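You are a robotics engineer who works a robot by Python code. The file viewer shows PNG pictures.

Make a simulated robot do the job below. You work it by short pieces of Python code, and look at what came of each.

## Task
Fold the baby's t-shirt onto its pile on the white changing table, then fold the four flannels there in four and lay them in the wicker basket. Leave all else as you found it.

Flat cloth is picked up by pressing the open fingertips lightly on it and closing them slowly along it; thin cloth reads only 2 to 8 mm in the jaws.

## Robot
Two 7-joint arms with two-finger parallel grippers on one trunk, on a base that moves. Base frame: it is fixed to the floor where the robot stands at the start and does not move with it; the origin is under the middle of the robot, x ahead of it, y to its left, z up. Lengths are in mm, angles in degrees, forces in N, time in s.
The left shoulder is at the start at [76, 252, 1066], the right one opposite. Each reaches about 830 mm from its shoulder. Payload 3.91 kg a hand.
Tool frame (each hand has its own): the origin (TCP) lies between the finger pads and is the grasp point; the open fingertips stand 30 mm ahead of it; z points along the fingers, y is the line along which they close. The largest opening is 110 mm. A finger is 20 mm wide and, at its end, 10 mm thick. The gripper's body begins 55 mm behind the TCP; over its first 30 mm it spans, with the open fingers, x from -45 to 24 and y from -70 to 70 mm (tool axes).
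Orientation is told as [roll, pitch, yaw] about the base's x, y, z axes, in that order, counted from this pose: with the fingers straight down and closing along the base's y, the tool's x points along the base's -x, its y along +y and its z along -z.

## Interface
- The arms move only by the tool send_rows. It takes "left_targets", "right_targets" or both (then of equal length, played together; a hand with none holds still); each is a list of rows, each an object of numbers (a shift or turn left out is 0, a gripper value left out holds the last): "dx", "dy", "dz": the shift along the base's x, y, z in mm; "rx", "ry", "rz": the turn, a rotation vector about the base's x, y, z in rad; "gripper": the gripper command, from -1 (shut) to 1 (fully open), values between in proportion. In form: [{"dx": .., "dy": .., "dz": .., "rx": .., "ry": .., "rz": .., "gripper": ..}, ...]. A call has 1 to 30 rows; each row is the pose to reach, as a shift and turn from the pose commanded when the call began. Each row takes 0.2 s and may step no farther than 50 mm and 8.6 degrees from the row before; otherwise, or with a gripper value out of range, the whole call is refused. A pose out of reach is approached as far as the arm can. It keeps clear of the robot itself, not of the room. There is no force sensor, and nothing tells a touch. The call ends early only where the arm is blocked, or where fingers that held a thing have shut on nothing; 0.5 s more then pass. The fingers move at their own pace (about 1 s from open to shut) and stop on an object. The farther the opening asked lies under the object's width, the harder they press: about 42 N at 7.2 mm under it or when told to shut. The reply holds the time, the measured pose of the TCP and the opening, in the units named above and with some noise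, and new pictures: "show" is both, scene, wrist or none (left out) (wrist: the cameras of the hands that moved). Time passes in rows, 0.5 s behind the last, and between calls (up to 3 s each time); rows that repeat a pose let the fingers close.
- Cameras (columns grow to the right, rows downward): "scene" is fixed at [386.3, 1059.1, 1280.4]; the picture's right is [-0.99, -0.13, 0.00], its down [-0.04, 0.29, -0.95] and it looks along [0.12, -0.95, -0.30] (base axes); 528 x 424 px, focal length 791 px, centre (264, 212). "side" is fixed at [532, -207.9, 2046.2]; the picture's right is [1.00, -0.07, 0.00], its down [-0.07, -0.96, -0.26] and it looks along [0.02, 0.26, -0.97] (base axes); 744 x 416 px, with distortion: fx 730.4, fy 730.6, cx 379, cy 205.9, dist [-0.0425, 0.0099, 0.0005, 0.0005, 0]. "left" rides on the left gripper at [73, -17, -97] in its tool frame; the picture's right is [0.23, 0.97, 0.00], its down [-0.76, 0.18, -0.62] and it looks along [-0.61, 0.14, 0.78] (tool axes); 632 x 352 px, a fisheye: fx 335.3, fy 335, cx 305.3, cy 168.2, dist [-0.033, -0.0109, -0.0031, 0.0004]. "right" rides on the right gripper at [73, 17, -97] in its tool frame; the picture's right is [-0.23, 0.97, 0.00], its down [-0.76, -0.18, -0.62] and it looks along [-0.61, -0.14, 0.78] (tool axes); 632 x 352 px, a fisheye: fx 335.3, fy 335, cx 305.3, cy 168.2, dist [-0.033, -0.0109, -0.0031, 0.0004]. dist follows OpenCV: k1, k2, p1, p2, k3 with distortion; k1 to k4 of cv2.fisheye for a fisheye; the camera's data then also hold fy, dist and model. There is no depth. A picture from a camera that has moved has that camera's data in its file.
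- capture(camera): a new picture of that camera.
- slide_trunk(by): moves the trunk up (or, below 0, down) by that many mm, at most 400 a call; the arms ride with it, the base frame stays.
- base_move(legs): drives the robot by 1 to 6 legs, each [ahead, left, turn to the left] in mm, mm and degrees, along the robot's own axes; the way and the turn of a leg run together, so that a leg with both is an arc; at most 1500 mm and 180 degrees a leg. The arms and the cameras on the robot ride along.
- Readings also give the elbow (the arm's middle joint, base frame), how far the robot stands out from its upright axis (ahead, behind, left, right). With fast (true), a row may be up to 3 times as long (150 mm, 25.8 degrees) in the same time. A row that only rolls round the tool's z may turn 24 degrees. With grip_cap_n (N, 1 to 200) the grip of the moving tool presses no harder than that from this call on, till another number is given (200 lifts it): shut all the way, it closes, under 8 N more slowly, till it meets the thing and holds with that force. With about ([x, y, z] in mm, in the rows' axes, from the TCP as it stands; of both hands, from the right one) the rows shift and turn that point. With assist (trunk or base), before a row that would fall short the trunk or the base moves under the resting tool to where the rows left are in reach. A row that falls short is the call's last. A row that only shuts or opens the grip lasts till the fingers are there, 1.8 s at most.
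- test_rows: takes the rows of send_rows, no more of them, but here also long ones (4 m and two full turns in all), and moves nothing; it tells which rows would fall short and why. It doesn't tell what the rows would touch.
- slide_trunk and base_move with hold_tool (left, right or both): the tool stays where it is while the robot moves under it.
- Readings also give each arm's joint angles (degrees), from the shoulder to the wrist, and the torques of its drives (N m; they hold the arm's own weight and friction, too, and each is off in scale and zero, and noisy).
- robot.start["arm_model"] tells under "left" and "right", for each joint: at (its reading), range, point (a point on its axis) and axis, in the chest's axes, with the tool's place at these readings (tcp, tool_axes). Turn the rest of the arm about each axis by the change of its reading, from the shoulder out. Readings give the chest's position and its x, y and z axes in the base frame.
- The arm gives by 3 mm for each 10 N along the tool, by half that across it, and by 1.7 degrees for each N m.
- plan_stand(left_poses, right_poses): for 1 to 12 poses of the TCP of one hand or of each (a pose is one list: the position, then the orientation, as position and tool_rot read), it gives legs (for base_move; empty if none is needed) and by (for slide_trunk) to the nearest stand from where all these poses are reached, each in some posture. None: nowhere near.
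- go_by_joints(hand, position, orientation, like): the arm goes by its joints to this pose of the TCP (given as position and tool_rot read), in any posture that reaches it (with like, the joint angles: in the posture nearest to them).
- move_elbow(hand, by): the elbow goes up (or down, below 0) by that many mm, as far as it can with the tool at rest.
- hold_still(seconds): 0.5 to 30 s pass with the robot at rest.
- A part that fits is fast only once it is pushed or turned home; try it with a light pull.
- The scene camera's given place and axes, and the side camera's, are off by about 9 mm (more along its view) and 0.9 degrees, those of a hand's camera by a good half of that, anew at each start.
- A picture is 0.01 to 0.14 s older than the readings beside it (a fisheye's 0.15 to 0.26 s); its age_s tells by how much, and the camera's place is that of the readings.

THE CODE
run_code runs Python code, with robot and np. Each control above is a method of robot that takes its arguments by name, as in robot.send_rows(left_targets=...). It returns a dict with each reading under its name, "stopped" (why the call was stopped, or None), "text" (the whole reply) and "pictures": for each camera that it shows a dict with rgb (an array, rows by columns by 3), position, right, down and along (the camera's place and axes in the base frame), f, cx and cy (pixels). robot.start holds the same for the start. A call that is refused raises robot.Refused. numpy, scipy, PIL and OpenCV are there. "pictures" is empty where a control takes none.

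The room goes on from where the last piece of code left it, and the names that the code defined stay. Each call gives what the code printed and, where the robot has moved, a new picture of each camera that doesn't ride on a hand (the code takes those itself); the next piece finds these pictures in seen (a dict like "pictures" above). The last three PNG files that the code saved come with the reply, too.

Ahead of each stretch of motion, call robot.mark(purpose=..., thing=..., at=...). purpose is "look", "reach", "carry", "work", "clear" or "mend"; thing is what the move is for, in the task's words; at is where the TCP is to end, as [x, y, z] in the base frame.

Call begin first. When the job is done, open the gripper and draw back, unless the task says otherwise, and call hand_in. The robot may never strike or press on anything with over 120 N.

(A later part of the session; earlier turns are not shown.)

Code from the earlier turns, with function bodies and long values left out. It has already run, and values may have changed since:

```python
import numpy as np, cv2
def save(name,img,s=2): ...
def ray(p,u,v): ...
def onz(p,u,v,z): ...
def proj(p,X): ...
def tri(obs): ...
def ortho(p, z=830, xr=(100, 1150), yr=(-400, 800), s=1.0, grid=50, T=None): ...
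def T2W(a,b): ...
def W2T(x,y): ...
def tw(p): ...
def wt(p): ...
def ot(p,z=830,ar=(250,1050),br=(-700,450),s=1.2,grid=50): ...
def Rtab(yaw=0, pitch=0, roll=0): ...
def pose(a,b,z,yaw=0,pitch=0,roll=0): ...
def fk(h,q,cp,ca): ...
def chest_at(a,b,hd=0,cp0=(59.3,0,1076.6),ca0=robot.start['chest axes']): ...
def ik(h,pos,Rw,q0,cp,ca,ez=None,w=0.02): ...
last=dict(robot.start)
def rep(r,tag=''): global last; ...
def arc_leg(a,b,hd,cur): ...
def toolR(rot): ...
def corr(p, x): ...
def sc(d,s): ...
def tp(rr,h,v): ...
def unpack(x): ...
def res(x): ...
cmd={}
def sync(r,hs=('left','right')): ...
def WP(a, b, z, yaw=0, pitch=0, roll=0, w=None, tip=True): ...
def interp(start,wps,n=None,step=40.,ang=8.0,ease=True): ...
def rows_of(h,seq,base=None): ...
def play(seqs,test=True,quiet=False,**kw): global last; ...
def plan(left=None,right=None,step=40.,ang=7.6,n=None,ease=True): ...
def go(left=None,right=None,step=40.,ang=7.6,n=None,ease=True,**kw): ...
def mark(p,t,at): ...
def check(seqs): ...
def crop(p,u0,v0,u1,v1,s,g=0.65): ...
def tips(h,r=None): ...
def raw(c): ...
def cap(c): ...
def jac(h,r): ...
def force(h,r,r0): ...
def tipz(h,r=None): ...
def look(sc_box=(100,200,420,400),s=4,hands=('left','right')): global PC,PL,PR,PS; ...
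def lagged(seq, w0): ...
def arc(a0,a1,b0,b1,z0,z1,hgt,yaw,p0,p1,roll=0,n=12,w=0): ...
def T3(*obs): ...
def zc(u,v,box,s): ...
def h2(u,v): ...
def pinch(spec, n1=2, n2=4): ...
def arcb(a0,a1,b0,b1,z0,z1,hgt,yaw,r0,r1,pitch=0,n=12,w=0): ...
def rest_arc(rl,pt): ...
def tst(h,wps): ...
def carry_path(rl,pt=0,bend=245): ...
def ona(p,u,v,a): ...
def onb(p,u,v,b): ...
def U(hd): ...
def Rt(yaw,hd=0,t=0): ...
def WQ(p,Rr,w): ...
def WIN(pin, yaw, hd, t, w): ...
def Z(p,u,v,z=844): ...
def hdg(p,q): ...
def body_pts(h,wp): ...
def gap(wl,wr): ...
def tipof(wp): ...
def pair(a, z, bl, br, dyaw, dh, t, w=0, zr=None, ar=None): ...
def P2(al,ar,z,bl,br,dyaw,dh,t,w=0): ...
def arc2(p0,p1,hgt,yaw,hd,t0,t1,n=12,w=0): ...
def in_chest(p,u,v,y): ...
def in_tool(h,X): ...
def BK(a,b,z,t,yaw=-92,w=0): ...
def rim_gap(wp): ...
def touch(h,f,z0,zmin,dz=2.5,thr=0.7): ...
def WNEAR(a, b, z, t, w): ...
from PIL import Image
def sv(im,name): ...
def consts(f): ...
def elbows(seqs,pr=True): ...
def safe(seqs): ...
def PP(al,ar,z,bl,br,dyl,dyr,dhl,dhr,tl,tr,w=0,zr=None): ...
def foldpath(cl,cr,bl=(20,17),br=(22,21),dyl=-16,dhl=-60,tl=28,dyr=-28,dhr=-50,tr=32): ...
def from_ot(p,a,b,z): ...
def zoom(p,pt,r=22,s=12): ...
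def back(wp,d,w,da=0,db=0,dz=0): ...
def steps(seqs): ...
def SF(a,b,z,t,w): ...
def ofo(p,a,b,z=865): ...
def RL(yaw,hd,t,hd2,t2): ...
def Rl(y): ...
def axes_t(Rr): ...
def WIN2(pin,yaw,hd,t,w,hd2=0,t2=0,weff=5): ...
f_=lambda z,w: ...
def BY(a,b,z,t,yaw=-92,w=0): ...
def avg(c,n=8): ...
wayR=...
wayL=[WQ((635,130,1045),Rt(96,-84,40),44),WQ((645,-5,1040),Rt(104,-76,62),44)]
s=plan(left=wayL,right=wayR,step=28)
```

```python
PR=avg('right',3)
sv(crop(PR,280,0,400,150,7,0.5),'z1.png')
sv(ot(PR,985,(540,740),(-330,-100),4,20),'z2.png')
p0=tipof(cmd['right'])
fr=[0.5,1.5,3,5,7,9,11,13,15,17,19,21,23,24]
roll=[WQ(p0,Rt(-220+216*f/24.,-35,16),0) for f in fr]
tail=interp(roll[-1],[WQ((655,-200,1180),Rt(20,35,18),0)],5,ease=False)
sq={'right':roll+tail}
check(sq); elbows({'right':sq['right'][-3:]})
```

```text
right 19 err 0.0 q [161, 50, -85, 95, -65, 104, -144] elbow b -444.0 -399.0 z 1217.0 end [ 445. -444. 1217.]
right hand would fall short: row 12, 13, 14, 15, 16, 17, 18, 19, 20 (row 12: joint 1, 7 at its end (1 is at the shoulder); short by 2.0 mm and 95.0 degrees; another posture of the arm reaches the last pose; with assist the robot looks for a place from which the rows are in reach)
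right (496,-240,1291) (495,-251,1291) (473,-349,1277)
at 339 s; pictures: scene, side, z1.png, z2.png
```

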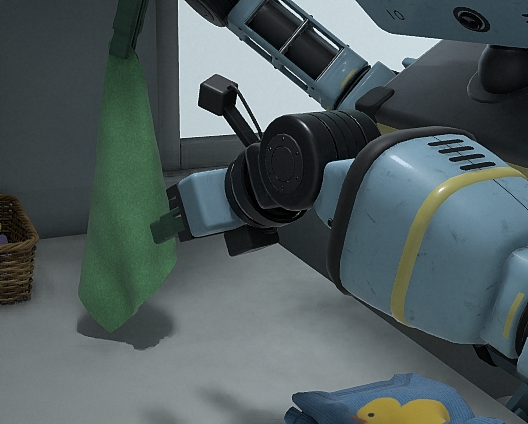

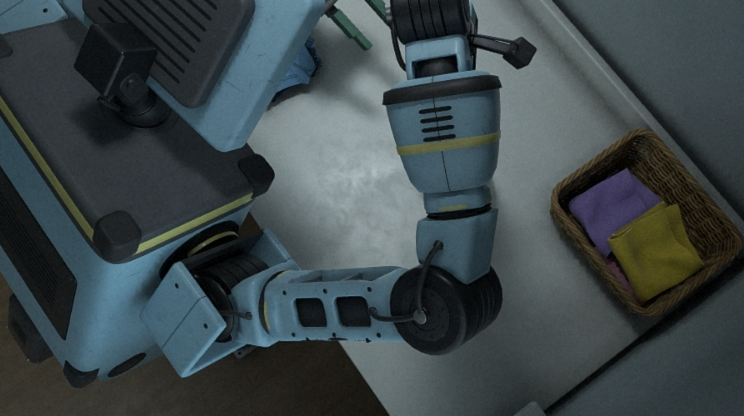

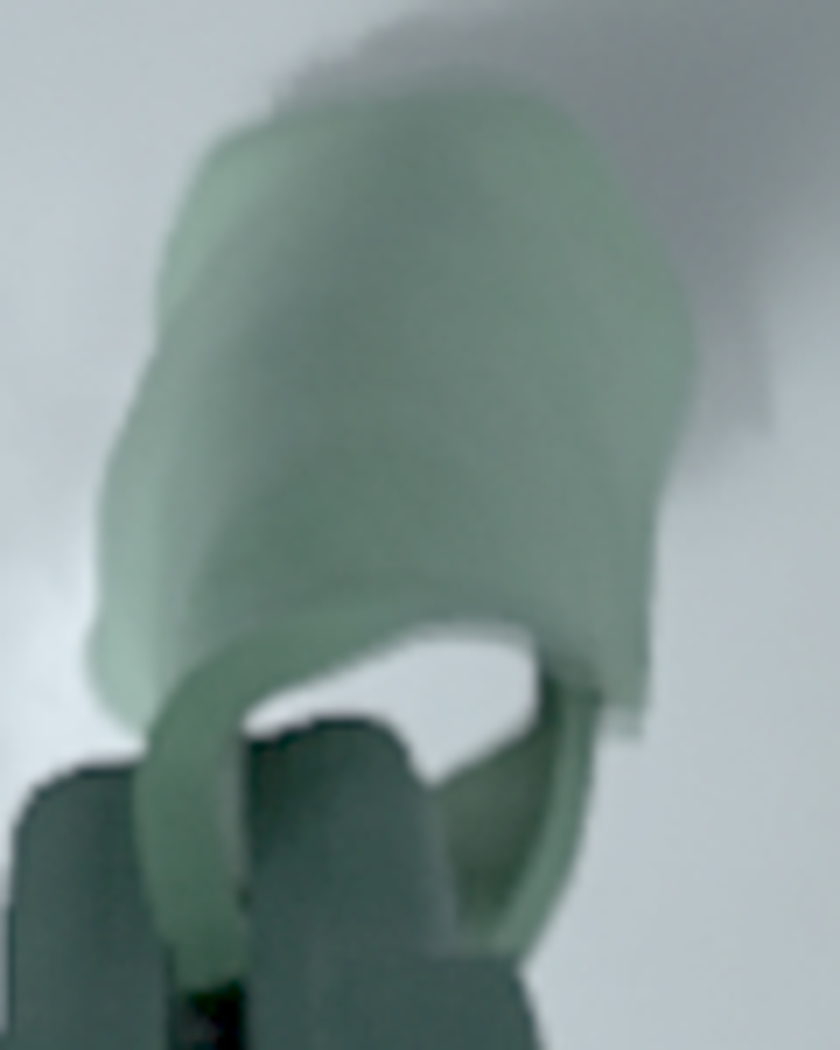

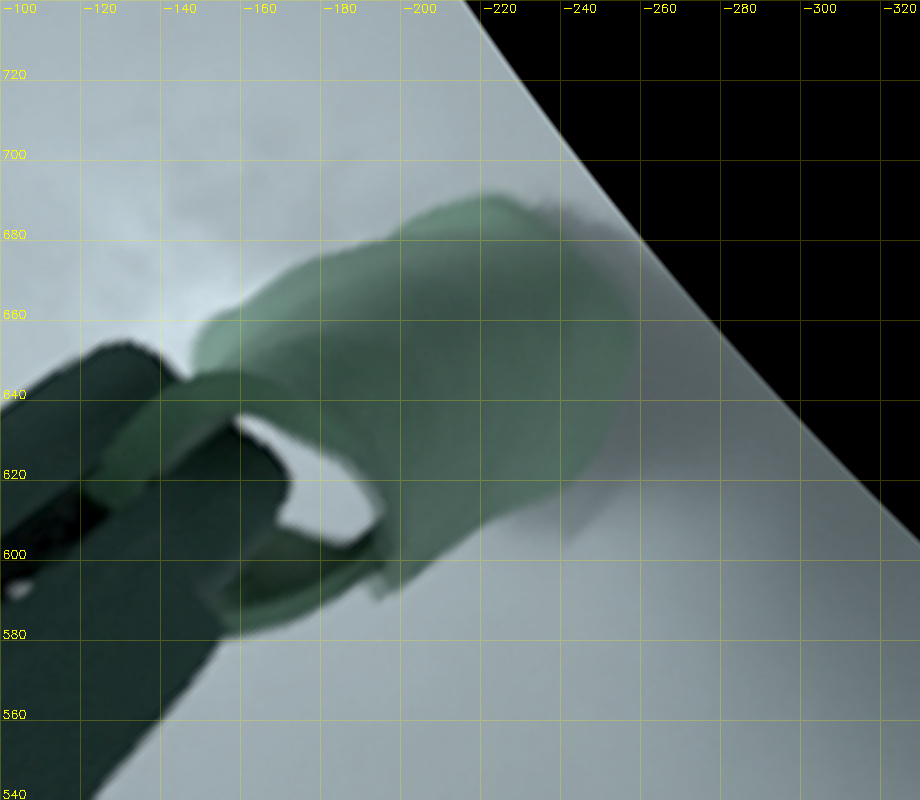

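```python
wayR=[WQ((665,-200,1180),Rt(-160,-35,26),0),WQ((695,-205,1178),Rt(-95,-5,45),0)]
s=plan(right=wayR,ang=7.8); steps(s); safe(s); check(s)
mark('work','green flannel',wayR[-1])
r=play(s)
look((0,0,300,360),2.8,hands=('right',))
```

```text
right 17 max step 2.9 ang 8.2
right 17 err 0.0 q [164, 53, -89, 115, -95, 95, -22] elbow b -455.0 -395.0 z 1216.0 end [ 431. -455. 1216.]
every row is in reach
 t=343.0 stop=None
  left: T[637.8, 20.6, 1054.4] w=44.1 q=[122, 35, -76, 115, -86, 41, 2] el=[504, 469, 1073] tq=[22.13, 0.27, 10.65, -0.51, -0.22, -0.65]
  right: T[673.9, -203.0, 1199.2] w=2.7 q=[158, 52, -82, 115, -97, 98, -22] el=[443, -454, 1204] tq=[11.61, -3.95, 5.25, -2.85, -0.57, -0.44]
at 343 s; pictures: scene, side, right.png, z1.png
```

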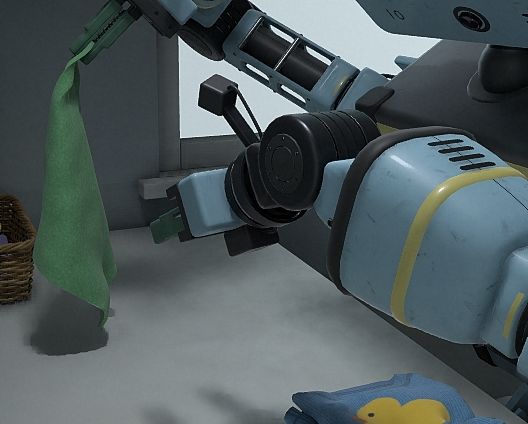

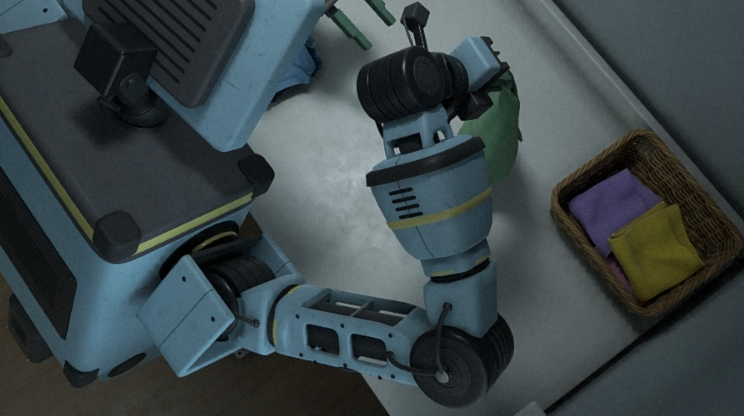

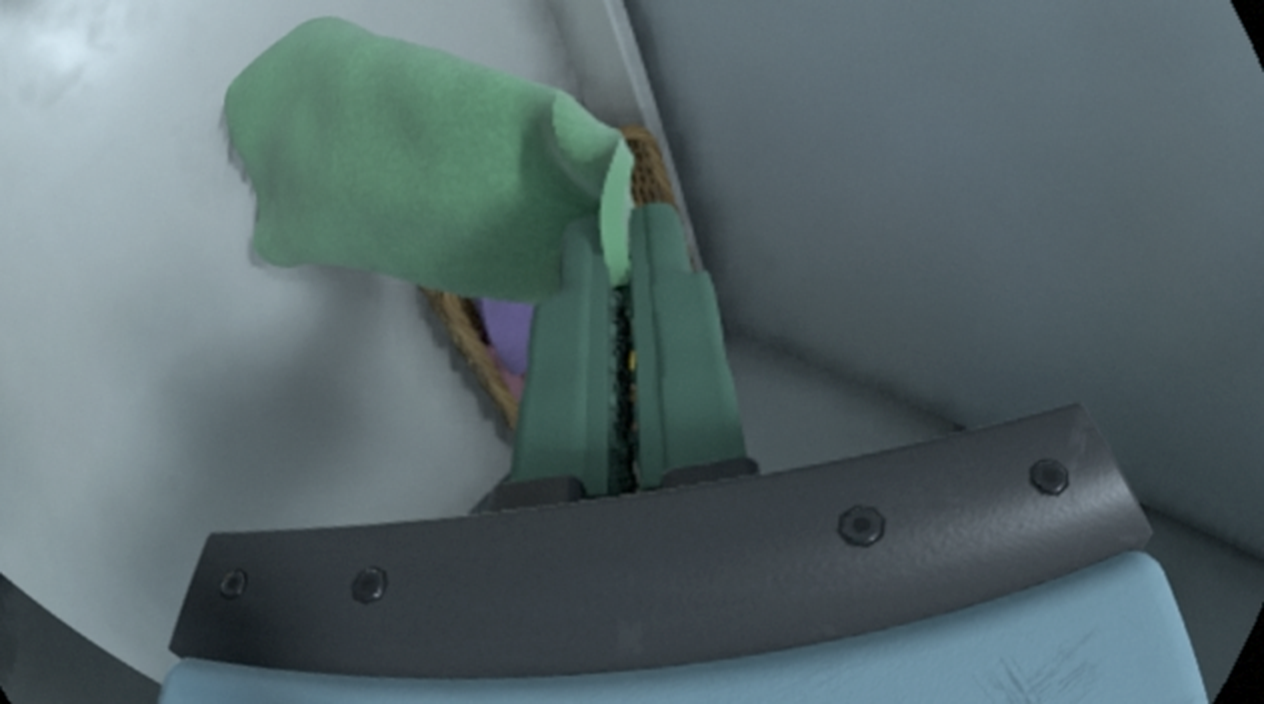

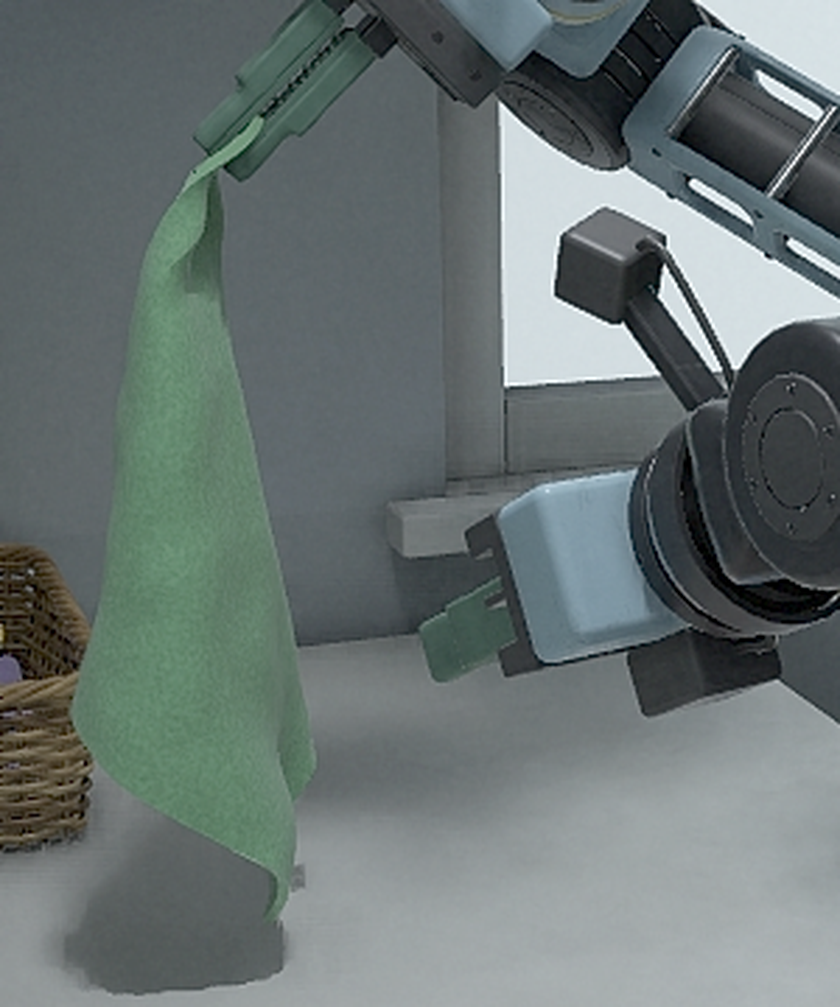

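```python
PS=avg('side',4); PC=cap('scene')
sv(crop(PS,440,50,550,200,6,0.5),'z1.png')
sv(crop(PC,0,20,160,350,3),'z2.png')
print([np.round(wt(onz(PS,521,140,z))).tolist() for z in (960,985,1010)])
```

```text
[[743.0, -248.0, 960.0], [734.0, -252.0, 985.0], [725.0, -257.0, 1010.0]]
at 346 s; pictures: z1.png, z2.png
```

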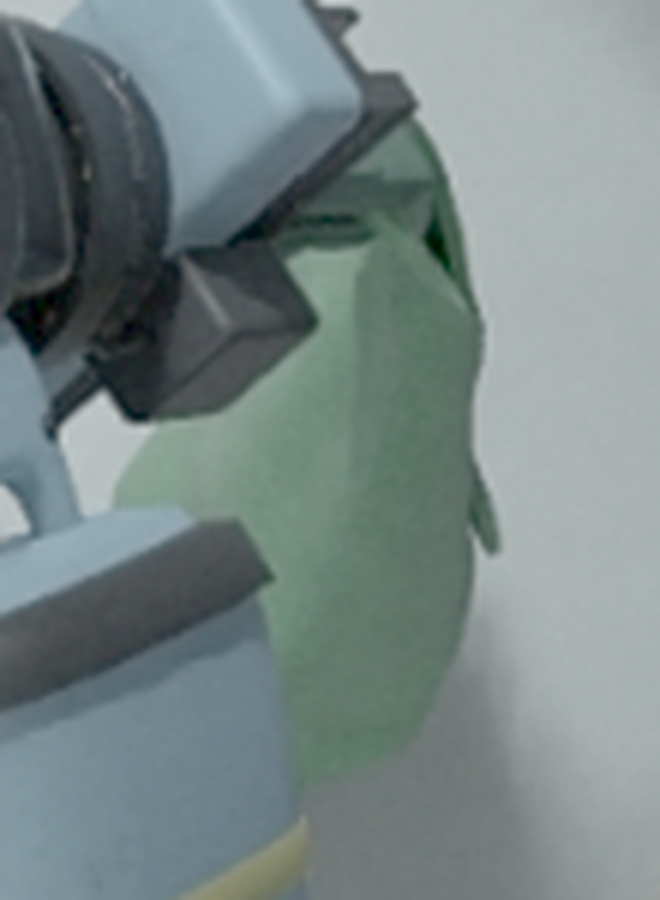

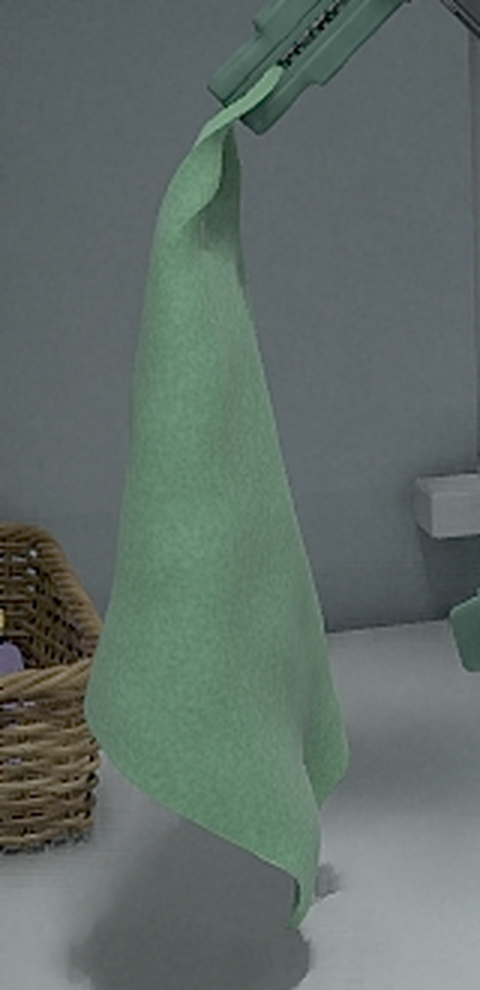

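```python
wayR=[WQ((770,-170,1176),Rt(-48,0,36),0),WQ((835,-135,1174),Rt(-2,8,30),0)]
wayL=[WQ((640,45,1015),Rt(80,-70,36),42),WQ((640,75,985),Rt(52,-60,16),40)]
s=plan(left=wayL,right=wayR,ang=7.4); steps(s); safe(s); check(s)
print(min(gap(a_,b_) for a_,b_ in zip(s['left'],s['right'])))
mark('carry','green flannel',wayR[-1])
r=play(s)
print('ok')
```

```text
left 13 max step 7.0 ang 6.1
right 13 max step 13.8 ang 7.9
left 13 err 0.0 q [137, 26, -85, 105, -79, 82, -50] elbow b 419.0 469.0 z 1079.0 end [ 520.  419. 1148.]
right 13 err 0.0 q [151, 28, -85, 68, -90, 92, -135] elbow b -449.0 -334.0 z 1205.0 end [ 524. -334. 1220.]
every row is in reach
146.2844770963538
 t=349.2 stop=None
  left: T[636.2, 82.0, 1014.5] w=41.0 q=[136, 26, -84, 105, -79, 83, -50] el=[521, 417, 1146] tq=[23.78, 0.36, 9.49, -1.59, -0.07, -0.22]
  right: T[820.4, -136.4, 1199.8] w=2.7 q=[152, 28, -85, 68, -90, 92, -134] el=[525, -334, 1220] tq=[17.26, -1.13, 5.71, -1.32, -0.32, -0.57]
ok
at 349 s; pictures: scene, side
```

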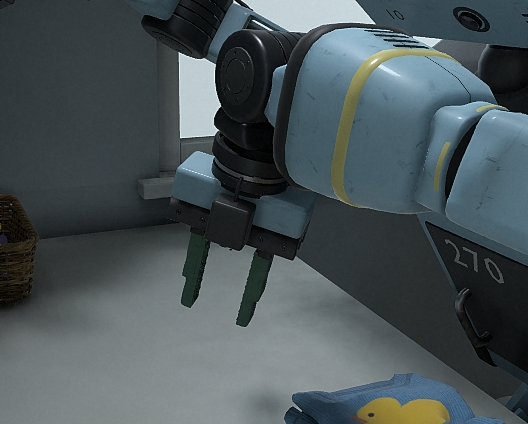

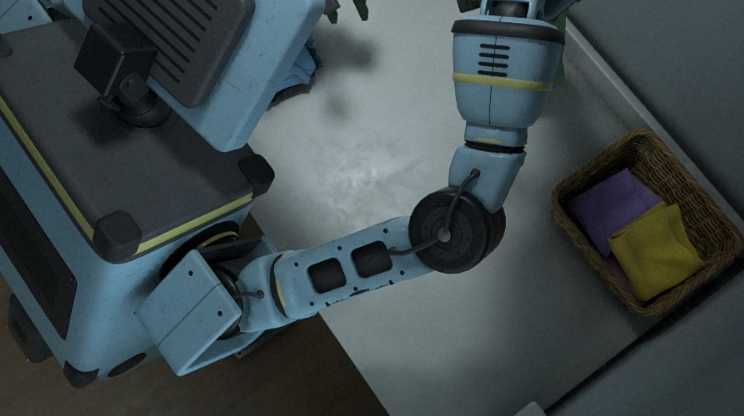

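```python
PS=avg('side',4); PC=cap('scene'); PR=cap('right')
sv(crop(PS,460,0,620,150,6,0.5),'z1.png')
sv(crop(PR,0,0,632,352,2,0.5),'z2.png')
sv(ot(PS,985,(720,940),(-260,-40),4,20),'z3.png')
```

```text
at 351 s; pictures: z1.png, z2.png, z3.png
```

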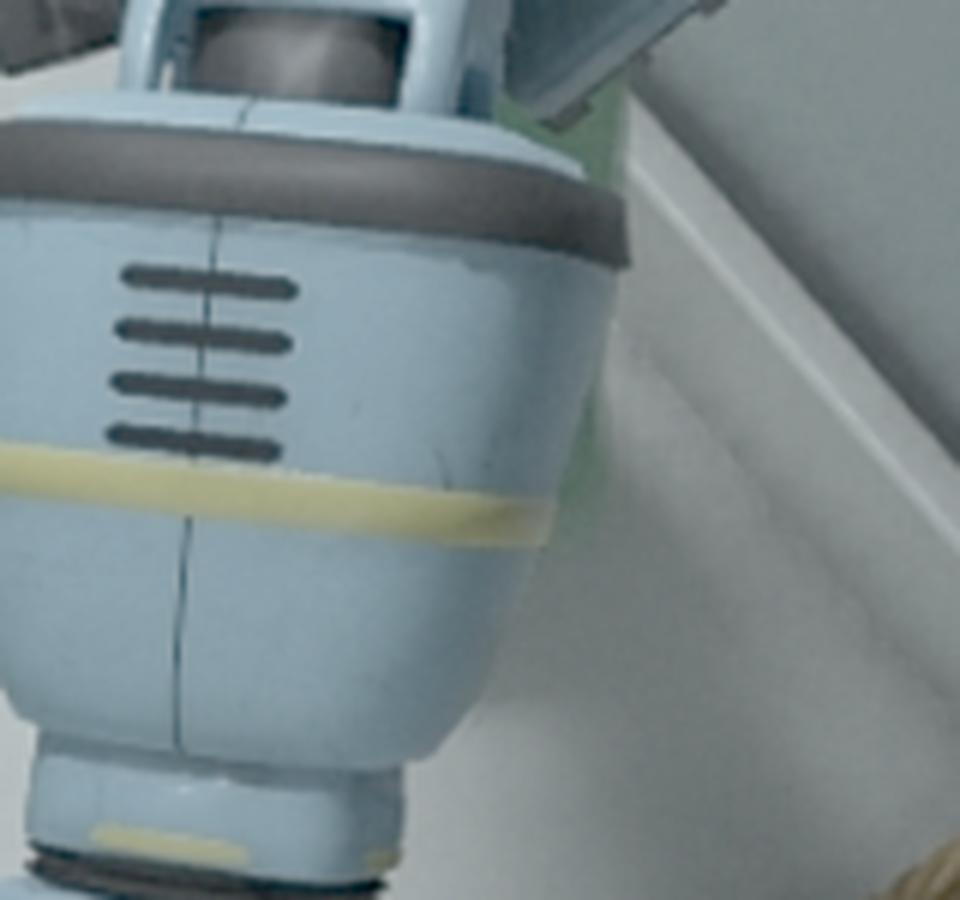

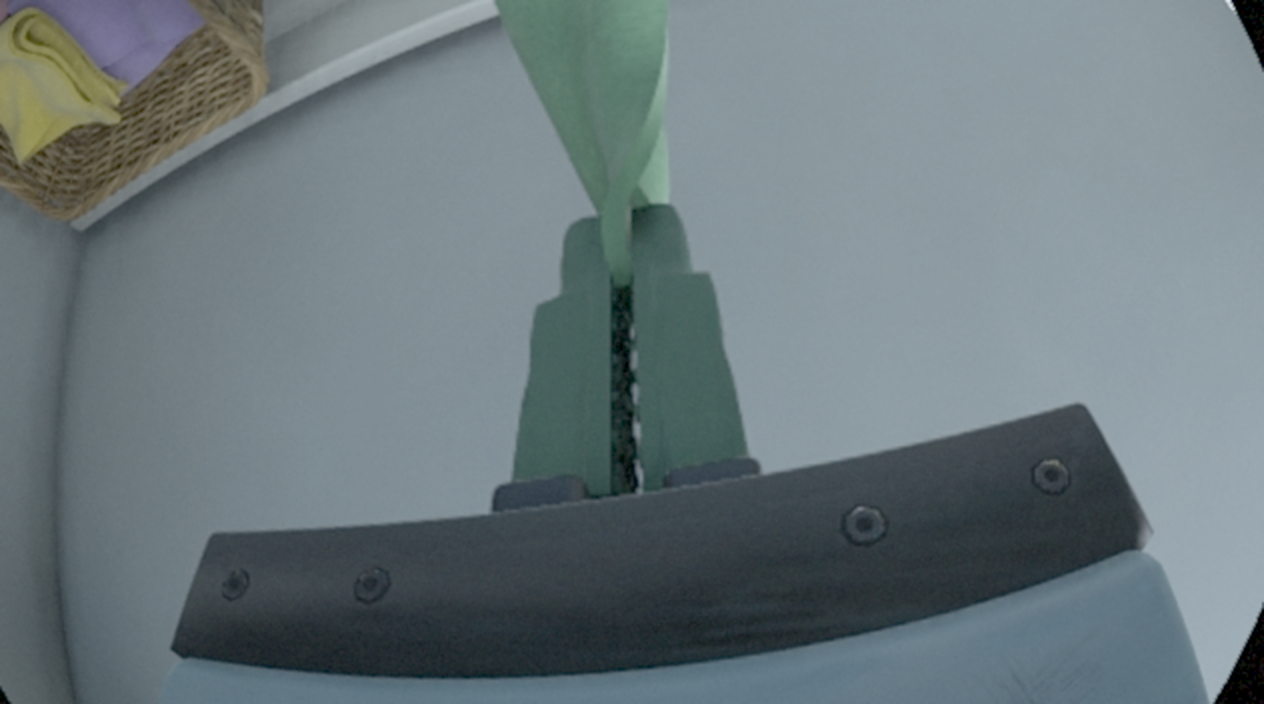

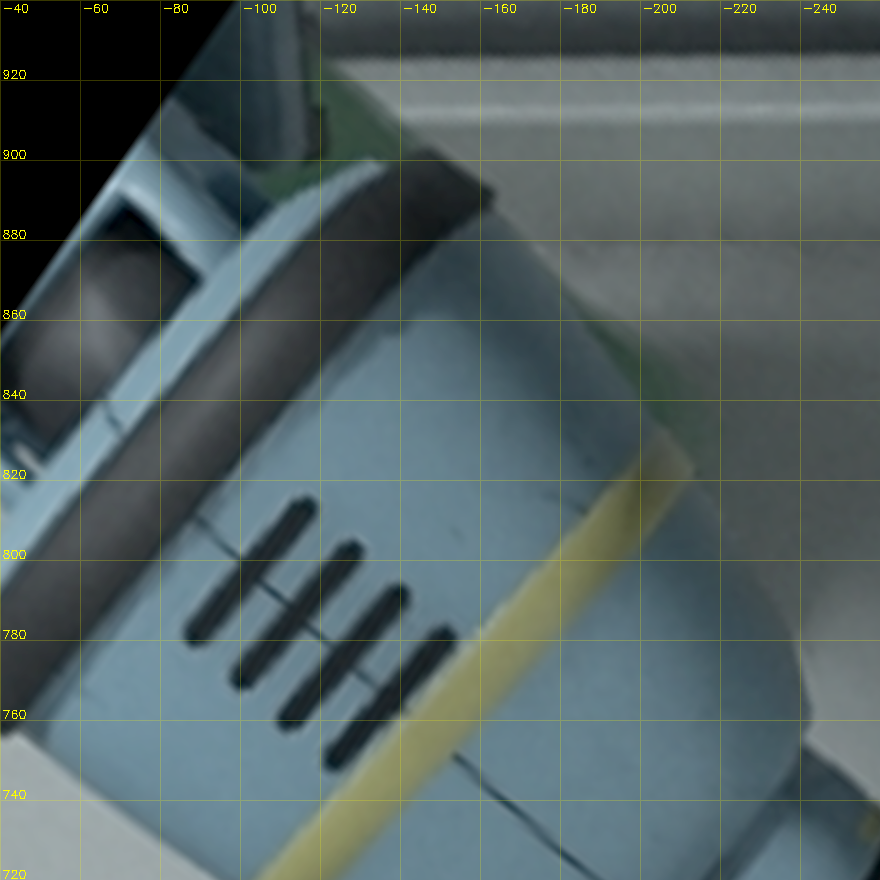

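```python
import time
for h in ('left','right'): print(h,tipof(cmd[h]).round(1),cmd[h][2], last[h+'_joint angles'])
PC=cap('scene');PS=cap('side');PL=cap('left');PR=cap('right')
sv(crop(PL,0,0,632,352,2,0.8),'left.png');sv(crop(PR,0,0,632,352,2,0.8),'right.png')
a=crop(PC,0,0,528,424,2,0.8);b=crop(PS,0,0,744,416,2,0.8)
im=np.zeros((848+832,1488,3),np.uint8);im[:848,:1056]=a;im[848:]=b
sv(im,'z1.png')
```

```text
left [640.  75. 985.] 40.0 [136.3, 25.5, -84.1, 105.0, -79.1, 83.0, -49.9]
right [ 835. -135. 1174.] 0.0 [151.5, 28.1, -85.4, 67.9, -90.0, 92.1, -134.4]
at 355 s; pictures: left.png, right.png, z1.png
```

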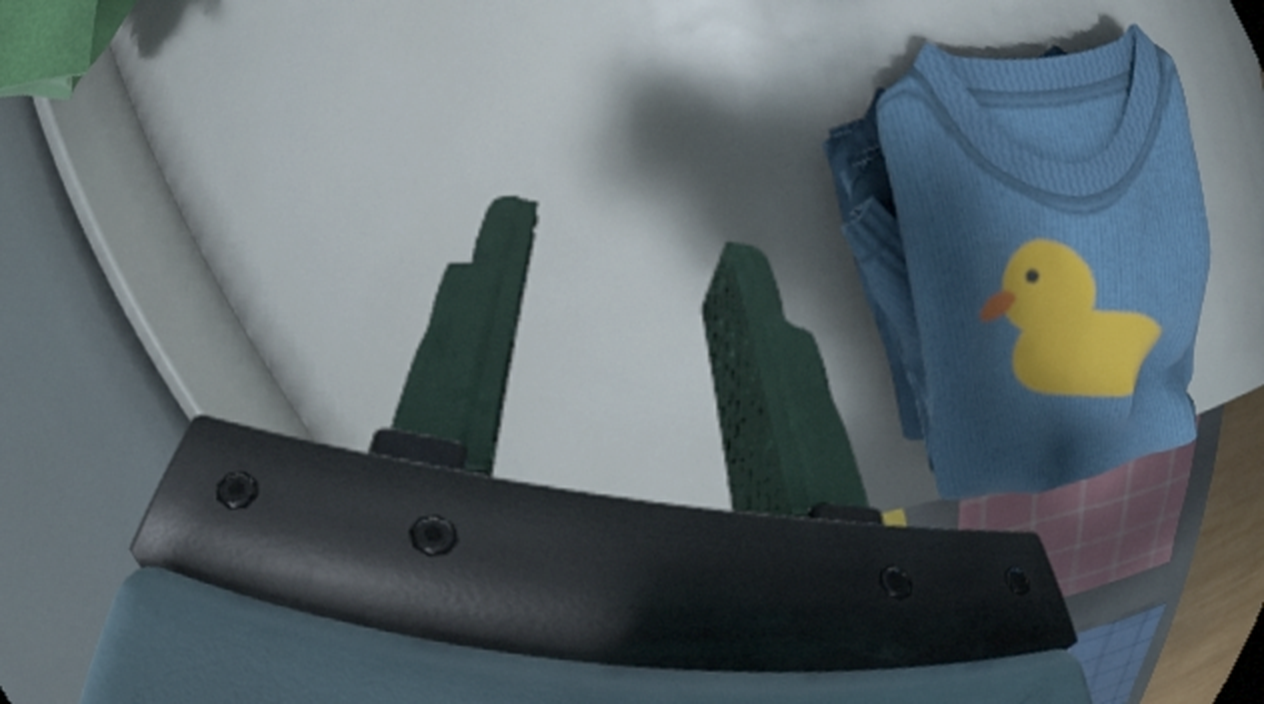

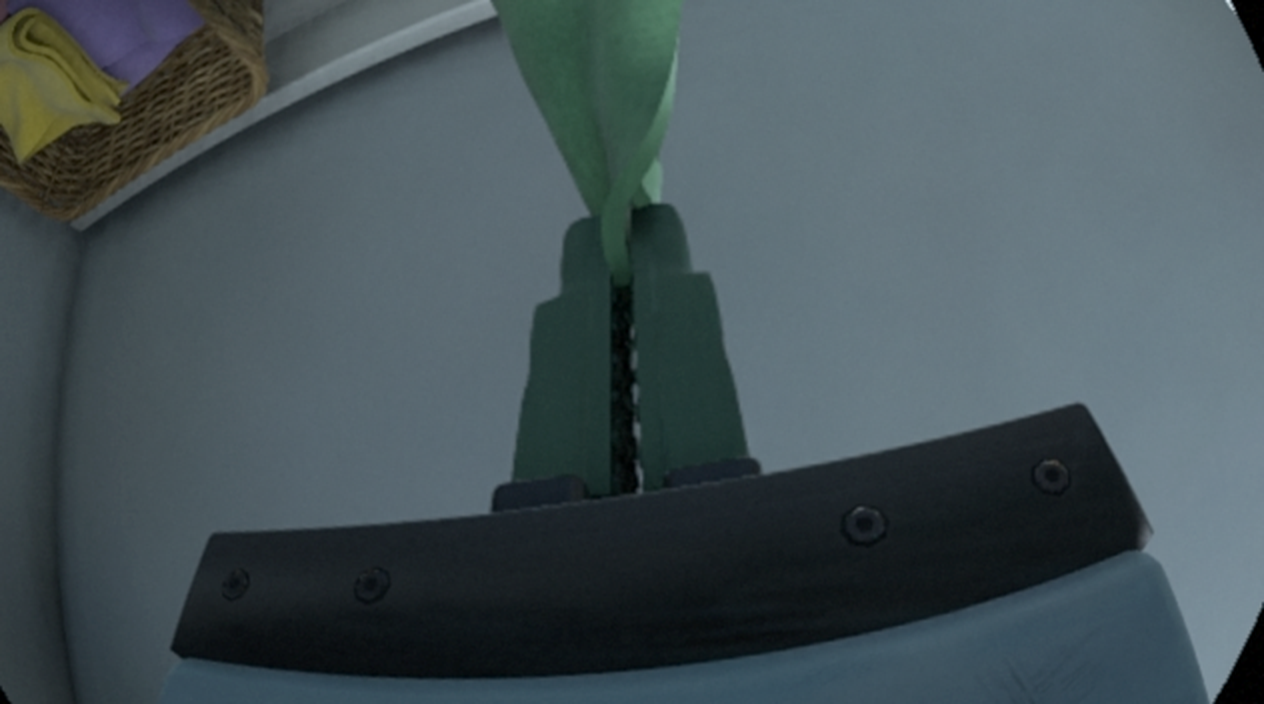

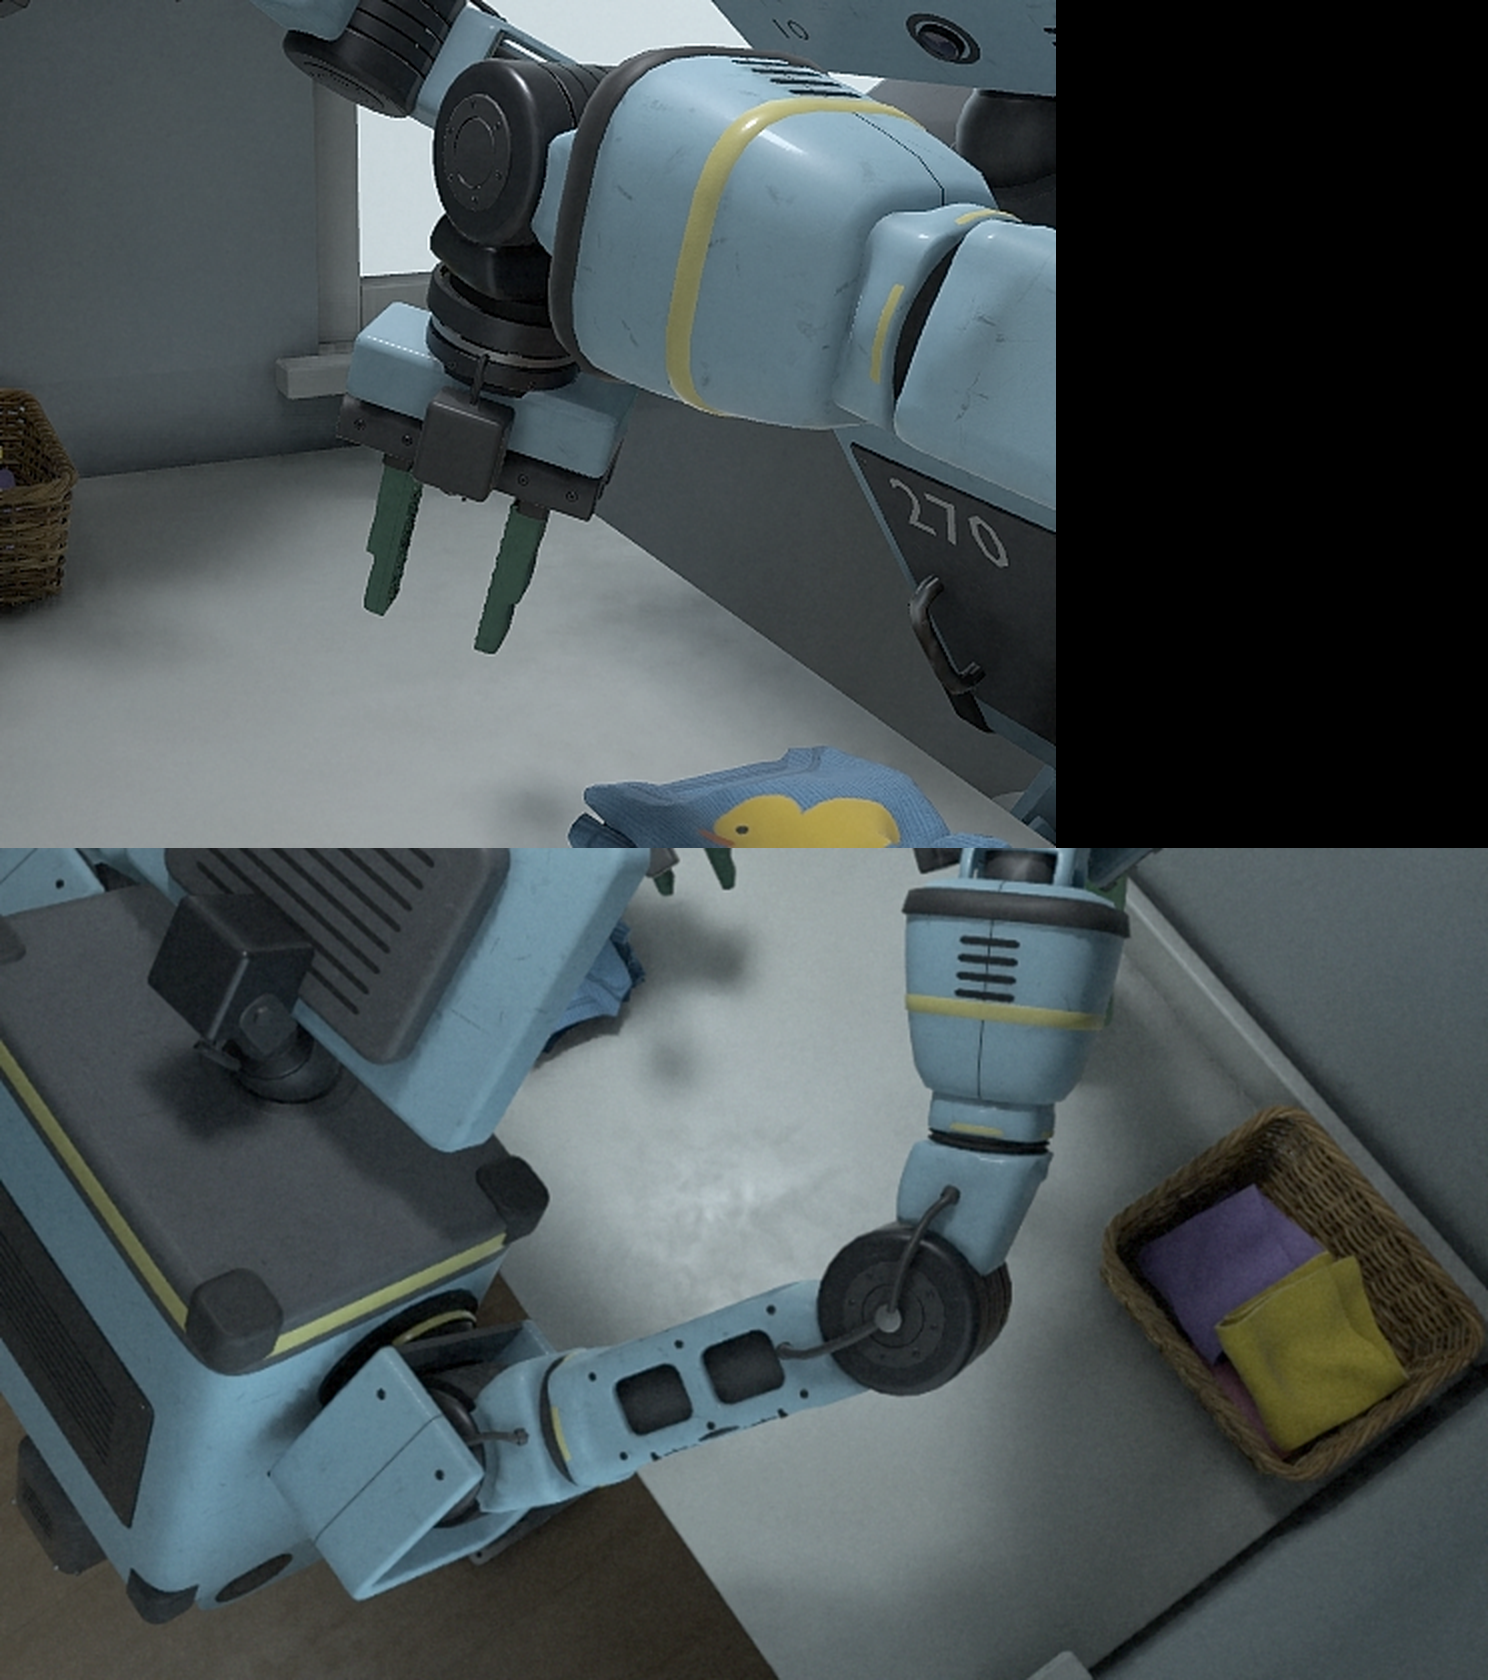

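```python
wps=[WQ((800,-150,1135),Rt(-2,12,28),0),WQ((700,-192,1030),Rt(-1,18,22),0),WQ((612,-228,946),Rt(0,22,17),0),WQ((560,-250,905),Rt(0,22,14),0)]
s=plan(right=wps,step=26.)
steps(s);elbows(s);check(s)
print('gap',min(gap(cmd['left'],w) for w in s['right']))
```

```text
right 16 max step 27.4 ang 1.2
right (520,-352,1211) (514,-370,1202) (508,-387,1193) (501,-404,1184) (493,-420,1175) (484,-435,1166) (474,-449,1156) (462,-463,1146) (450,-475,1137) (438,-487,1128) (425,-497,1120) (411,-507,1111) (397,-515,1104) (383,-523,1097) (369,-529,1091) (355,-534,1085)
right 16 err 0.0 q [136, 80, -92, 141, -89, 85, -115] elbow b -535.0 -352.0 z 1086.0 end [ 355. -535. 1086.]
every row is in reach
gap 153.28565779530385
at 358 s; pictures: scene, side
```

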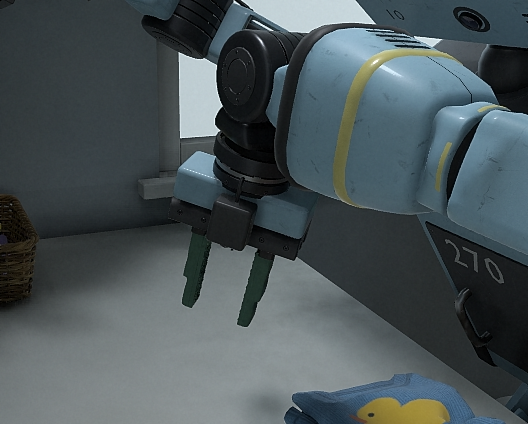

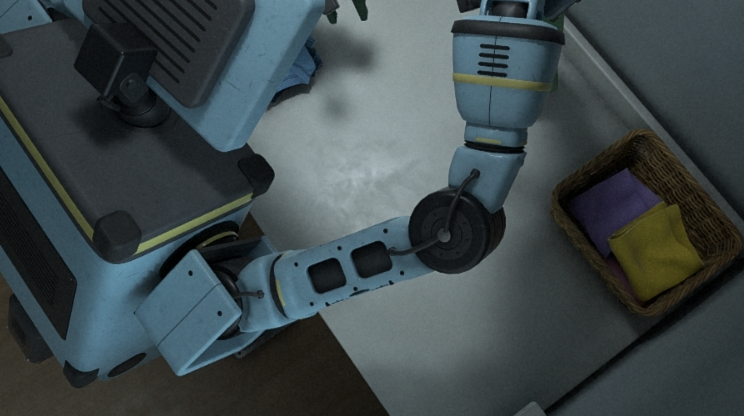

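```python
safe(s)
mark('work','green flannel',wps[-1])
play(s)
PC=cap('scene');PS=cap('side');PL=cap('left');PR=cap('right')
sv(crop(PL,0,0,632,352,2,0.8),'left.png')
sv(crop(PC,0,150,400,424,3,0.8),'z1.png')
sv(ot(PS,845,(480,950),(-360,80),2.2),'z2.png')
```

```text
t=361.7 stop=None
  left: T[635.1, 82.3, 1014.6] w=41.0 q=[136, 26, -84, 105, -79, 83, -50] el=[521, 419, 1146] tq=[23.0, -0.13, 9.62, -1.61, -0.25, -0.17]
  right: T[553.5, -252.8, 933.4] w=2.7 q=[132, 80, -88, 141, -89, 85, -115] el=[356, -535, 1082] tq=[8.23, -2.23, 5.26, -0.67, -0.08, -0.08]
at 362 s; pictures: scene, side, left.png, z1.png, z2.png
```

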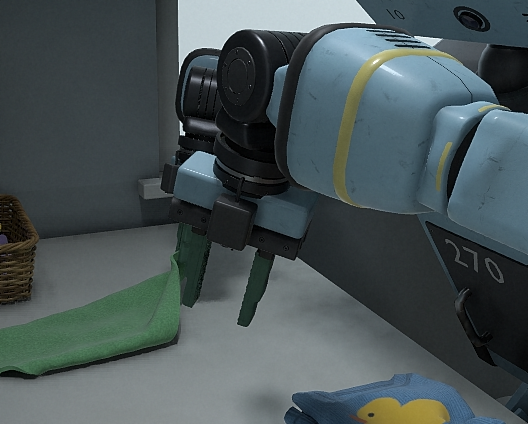

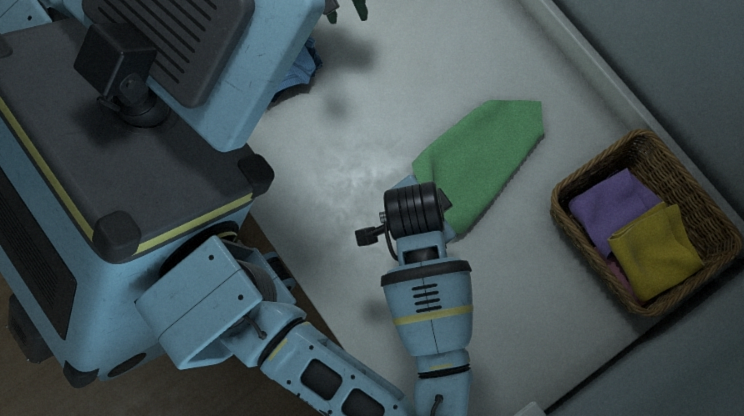

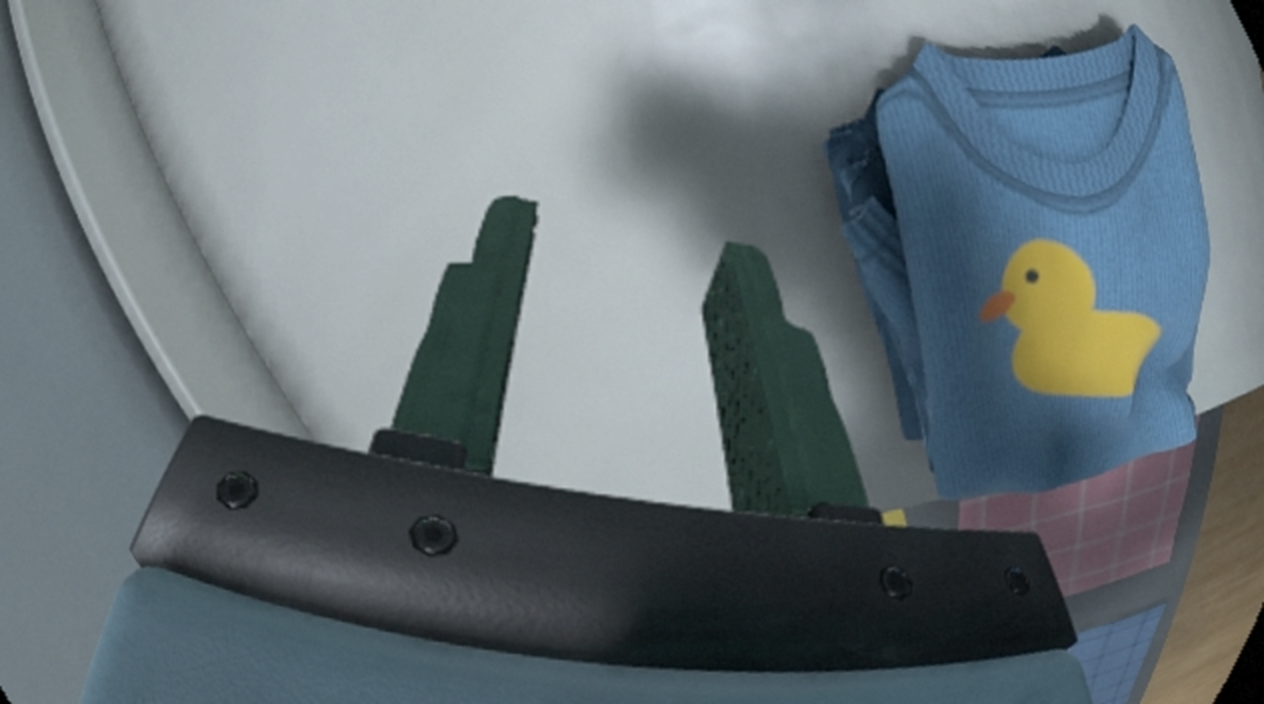

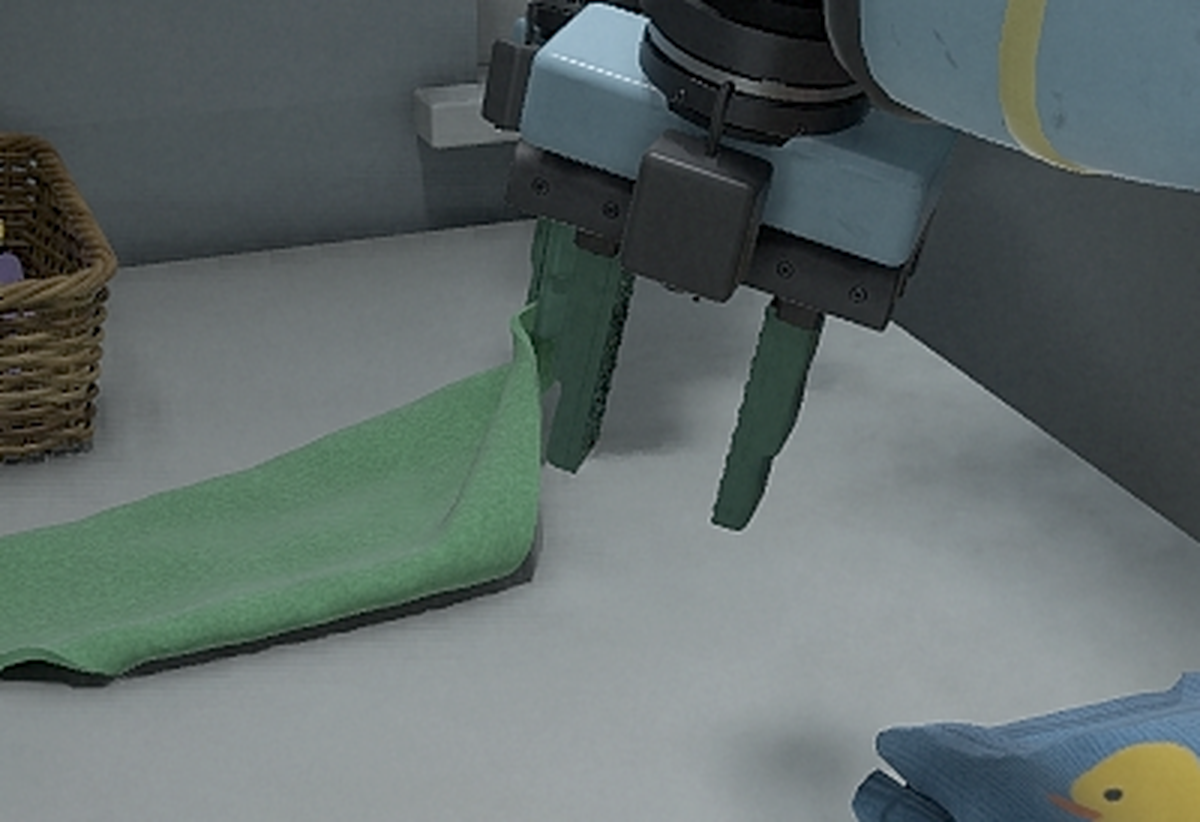

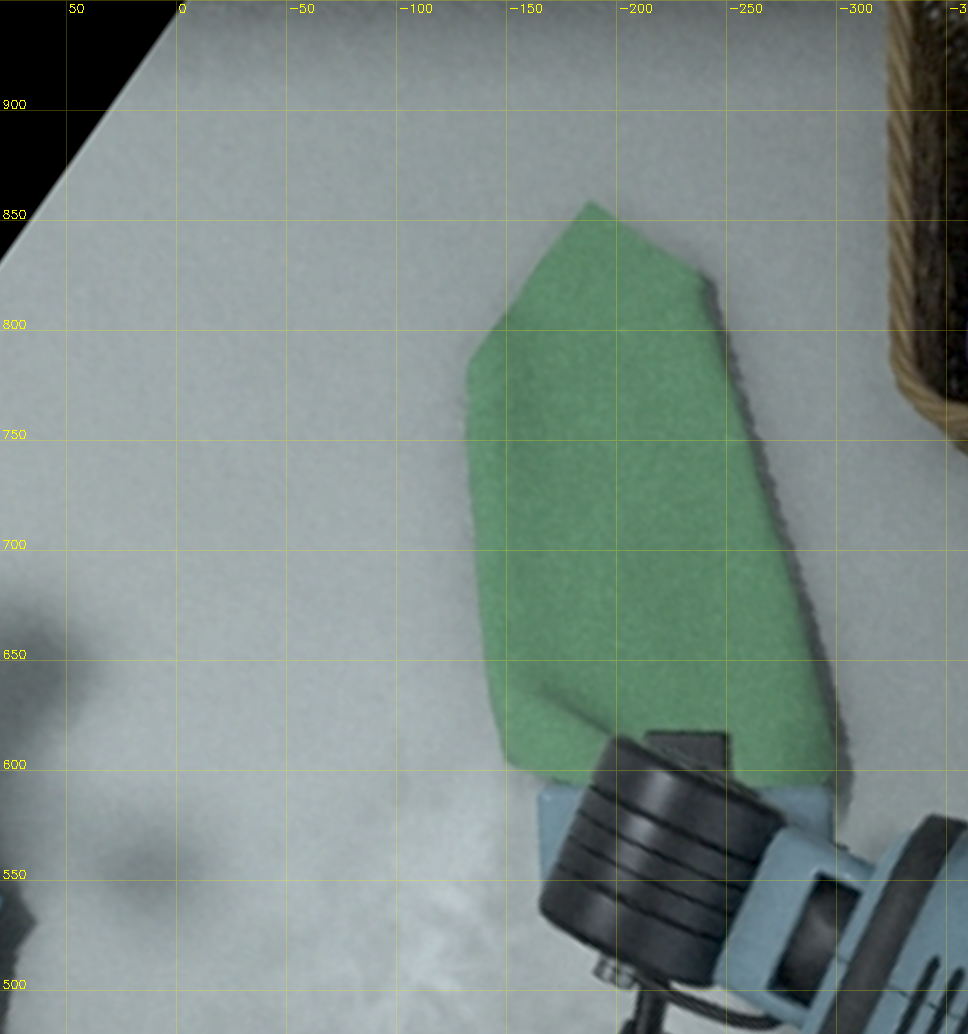

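```python
PC=avg('scene',8);PS=avg('side',8);PR=avg('right',6)
def enh(p,u0,v0,u1,v1,s,lo=None,hi=None,ch=1):
    im=p['rgb'][v0:v1,u0:u1].astype(float)
    g=im[...,ch]
    lo=np.percentile(g,1) if lo is None else lo; hi=np.percentile(g,99.5) if hi is None else hi
    im=np.clip((im-lo)/(hi-lo),0,1)
    return np.array(Image.fromarray((im*255).astype(np.uint8)).resize((int((u1-u0)*s),int((v1-v0)*s)),Image.BICUBIC))
sv(crop(PR,0,0,632,352,2,0.8),'right.png')
sv(enh(PC,0,235,215,390,6,20,130),'z1.png')
sv(enh(PS,395,85,565,255,6,40,130),'z2.png')
```

```text
at 362 s; pictures: right.png, z1.png, z2.png
```

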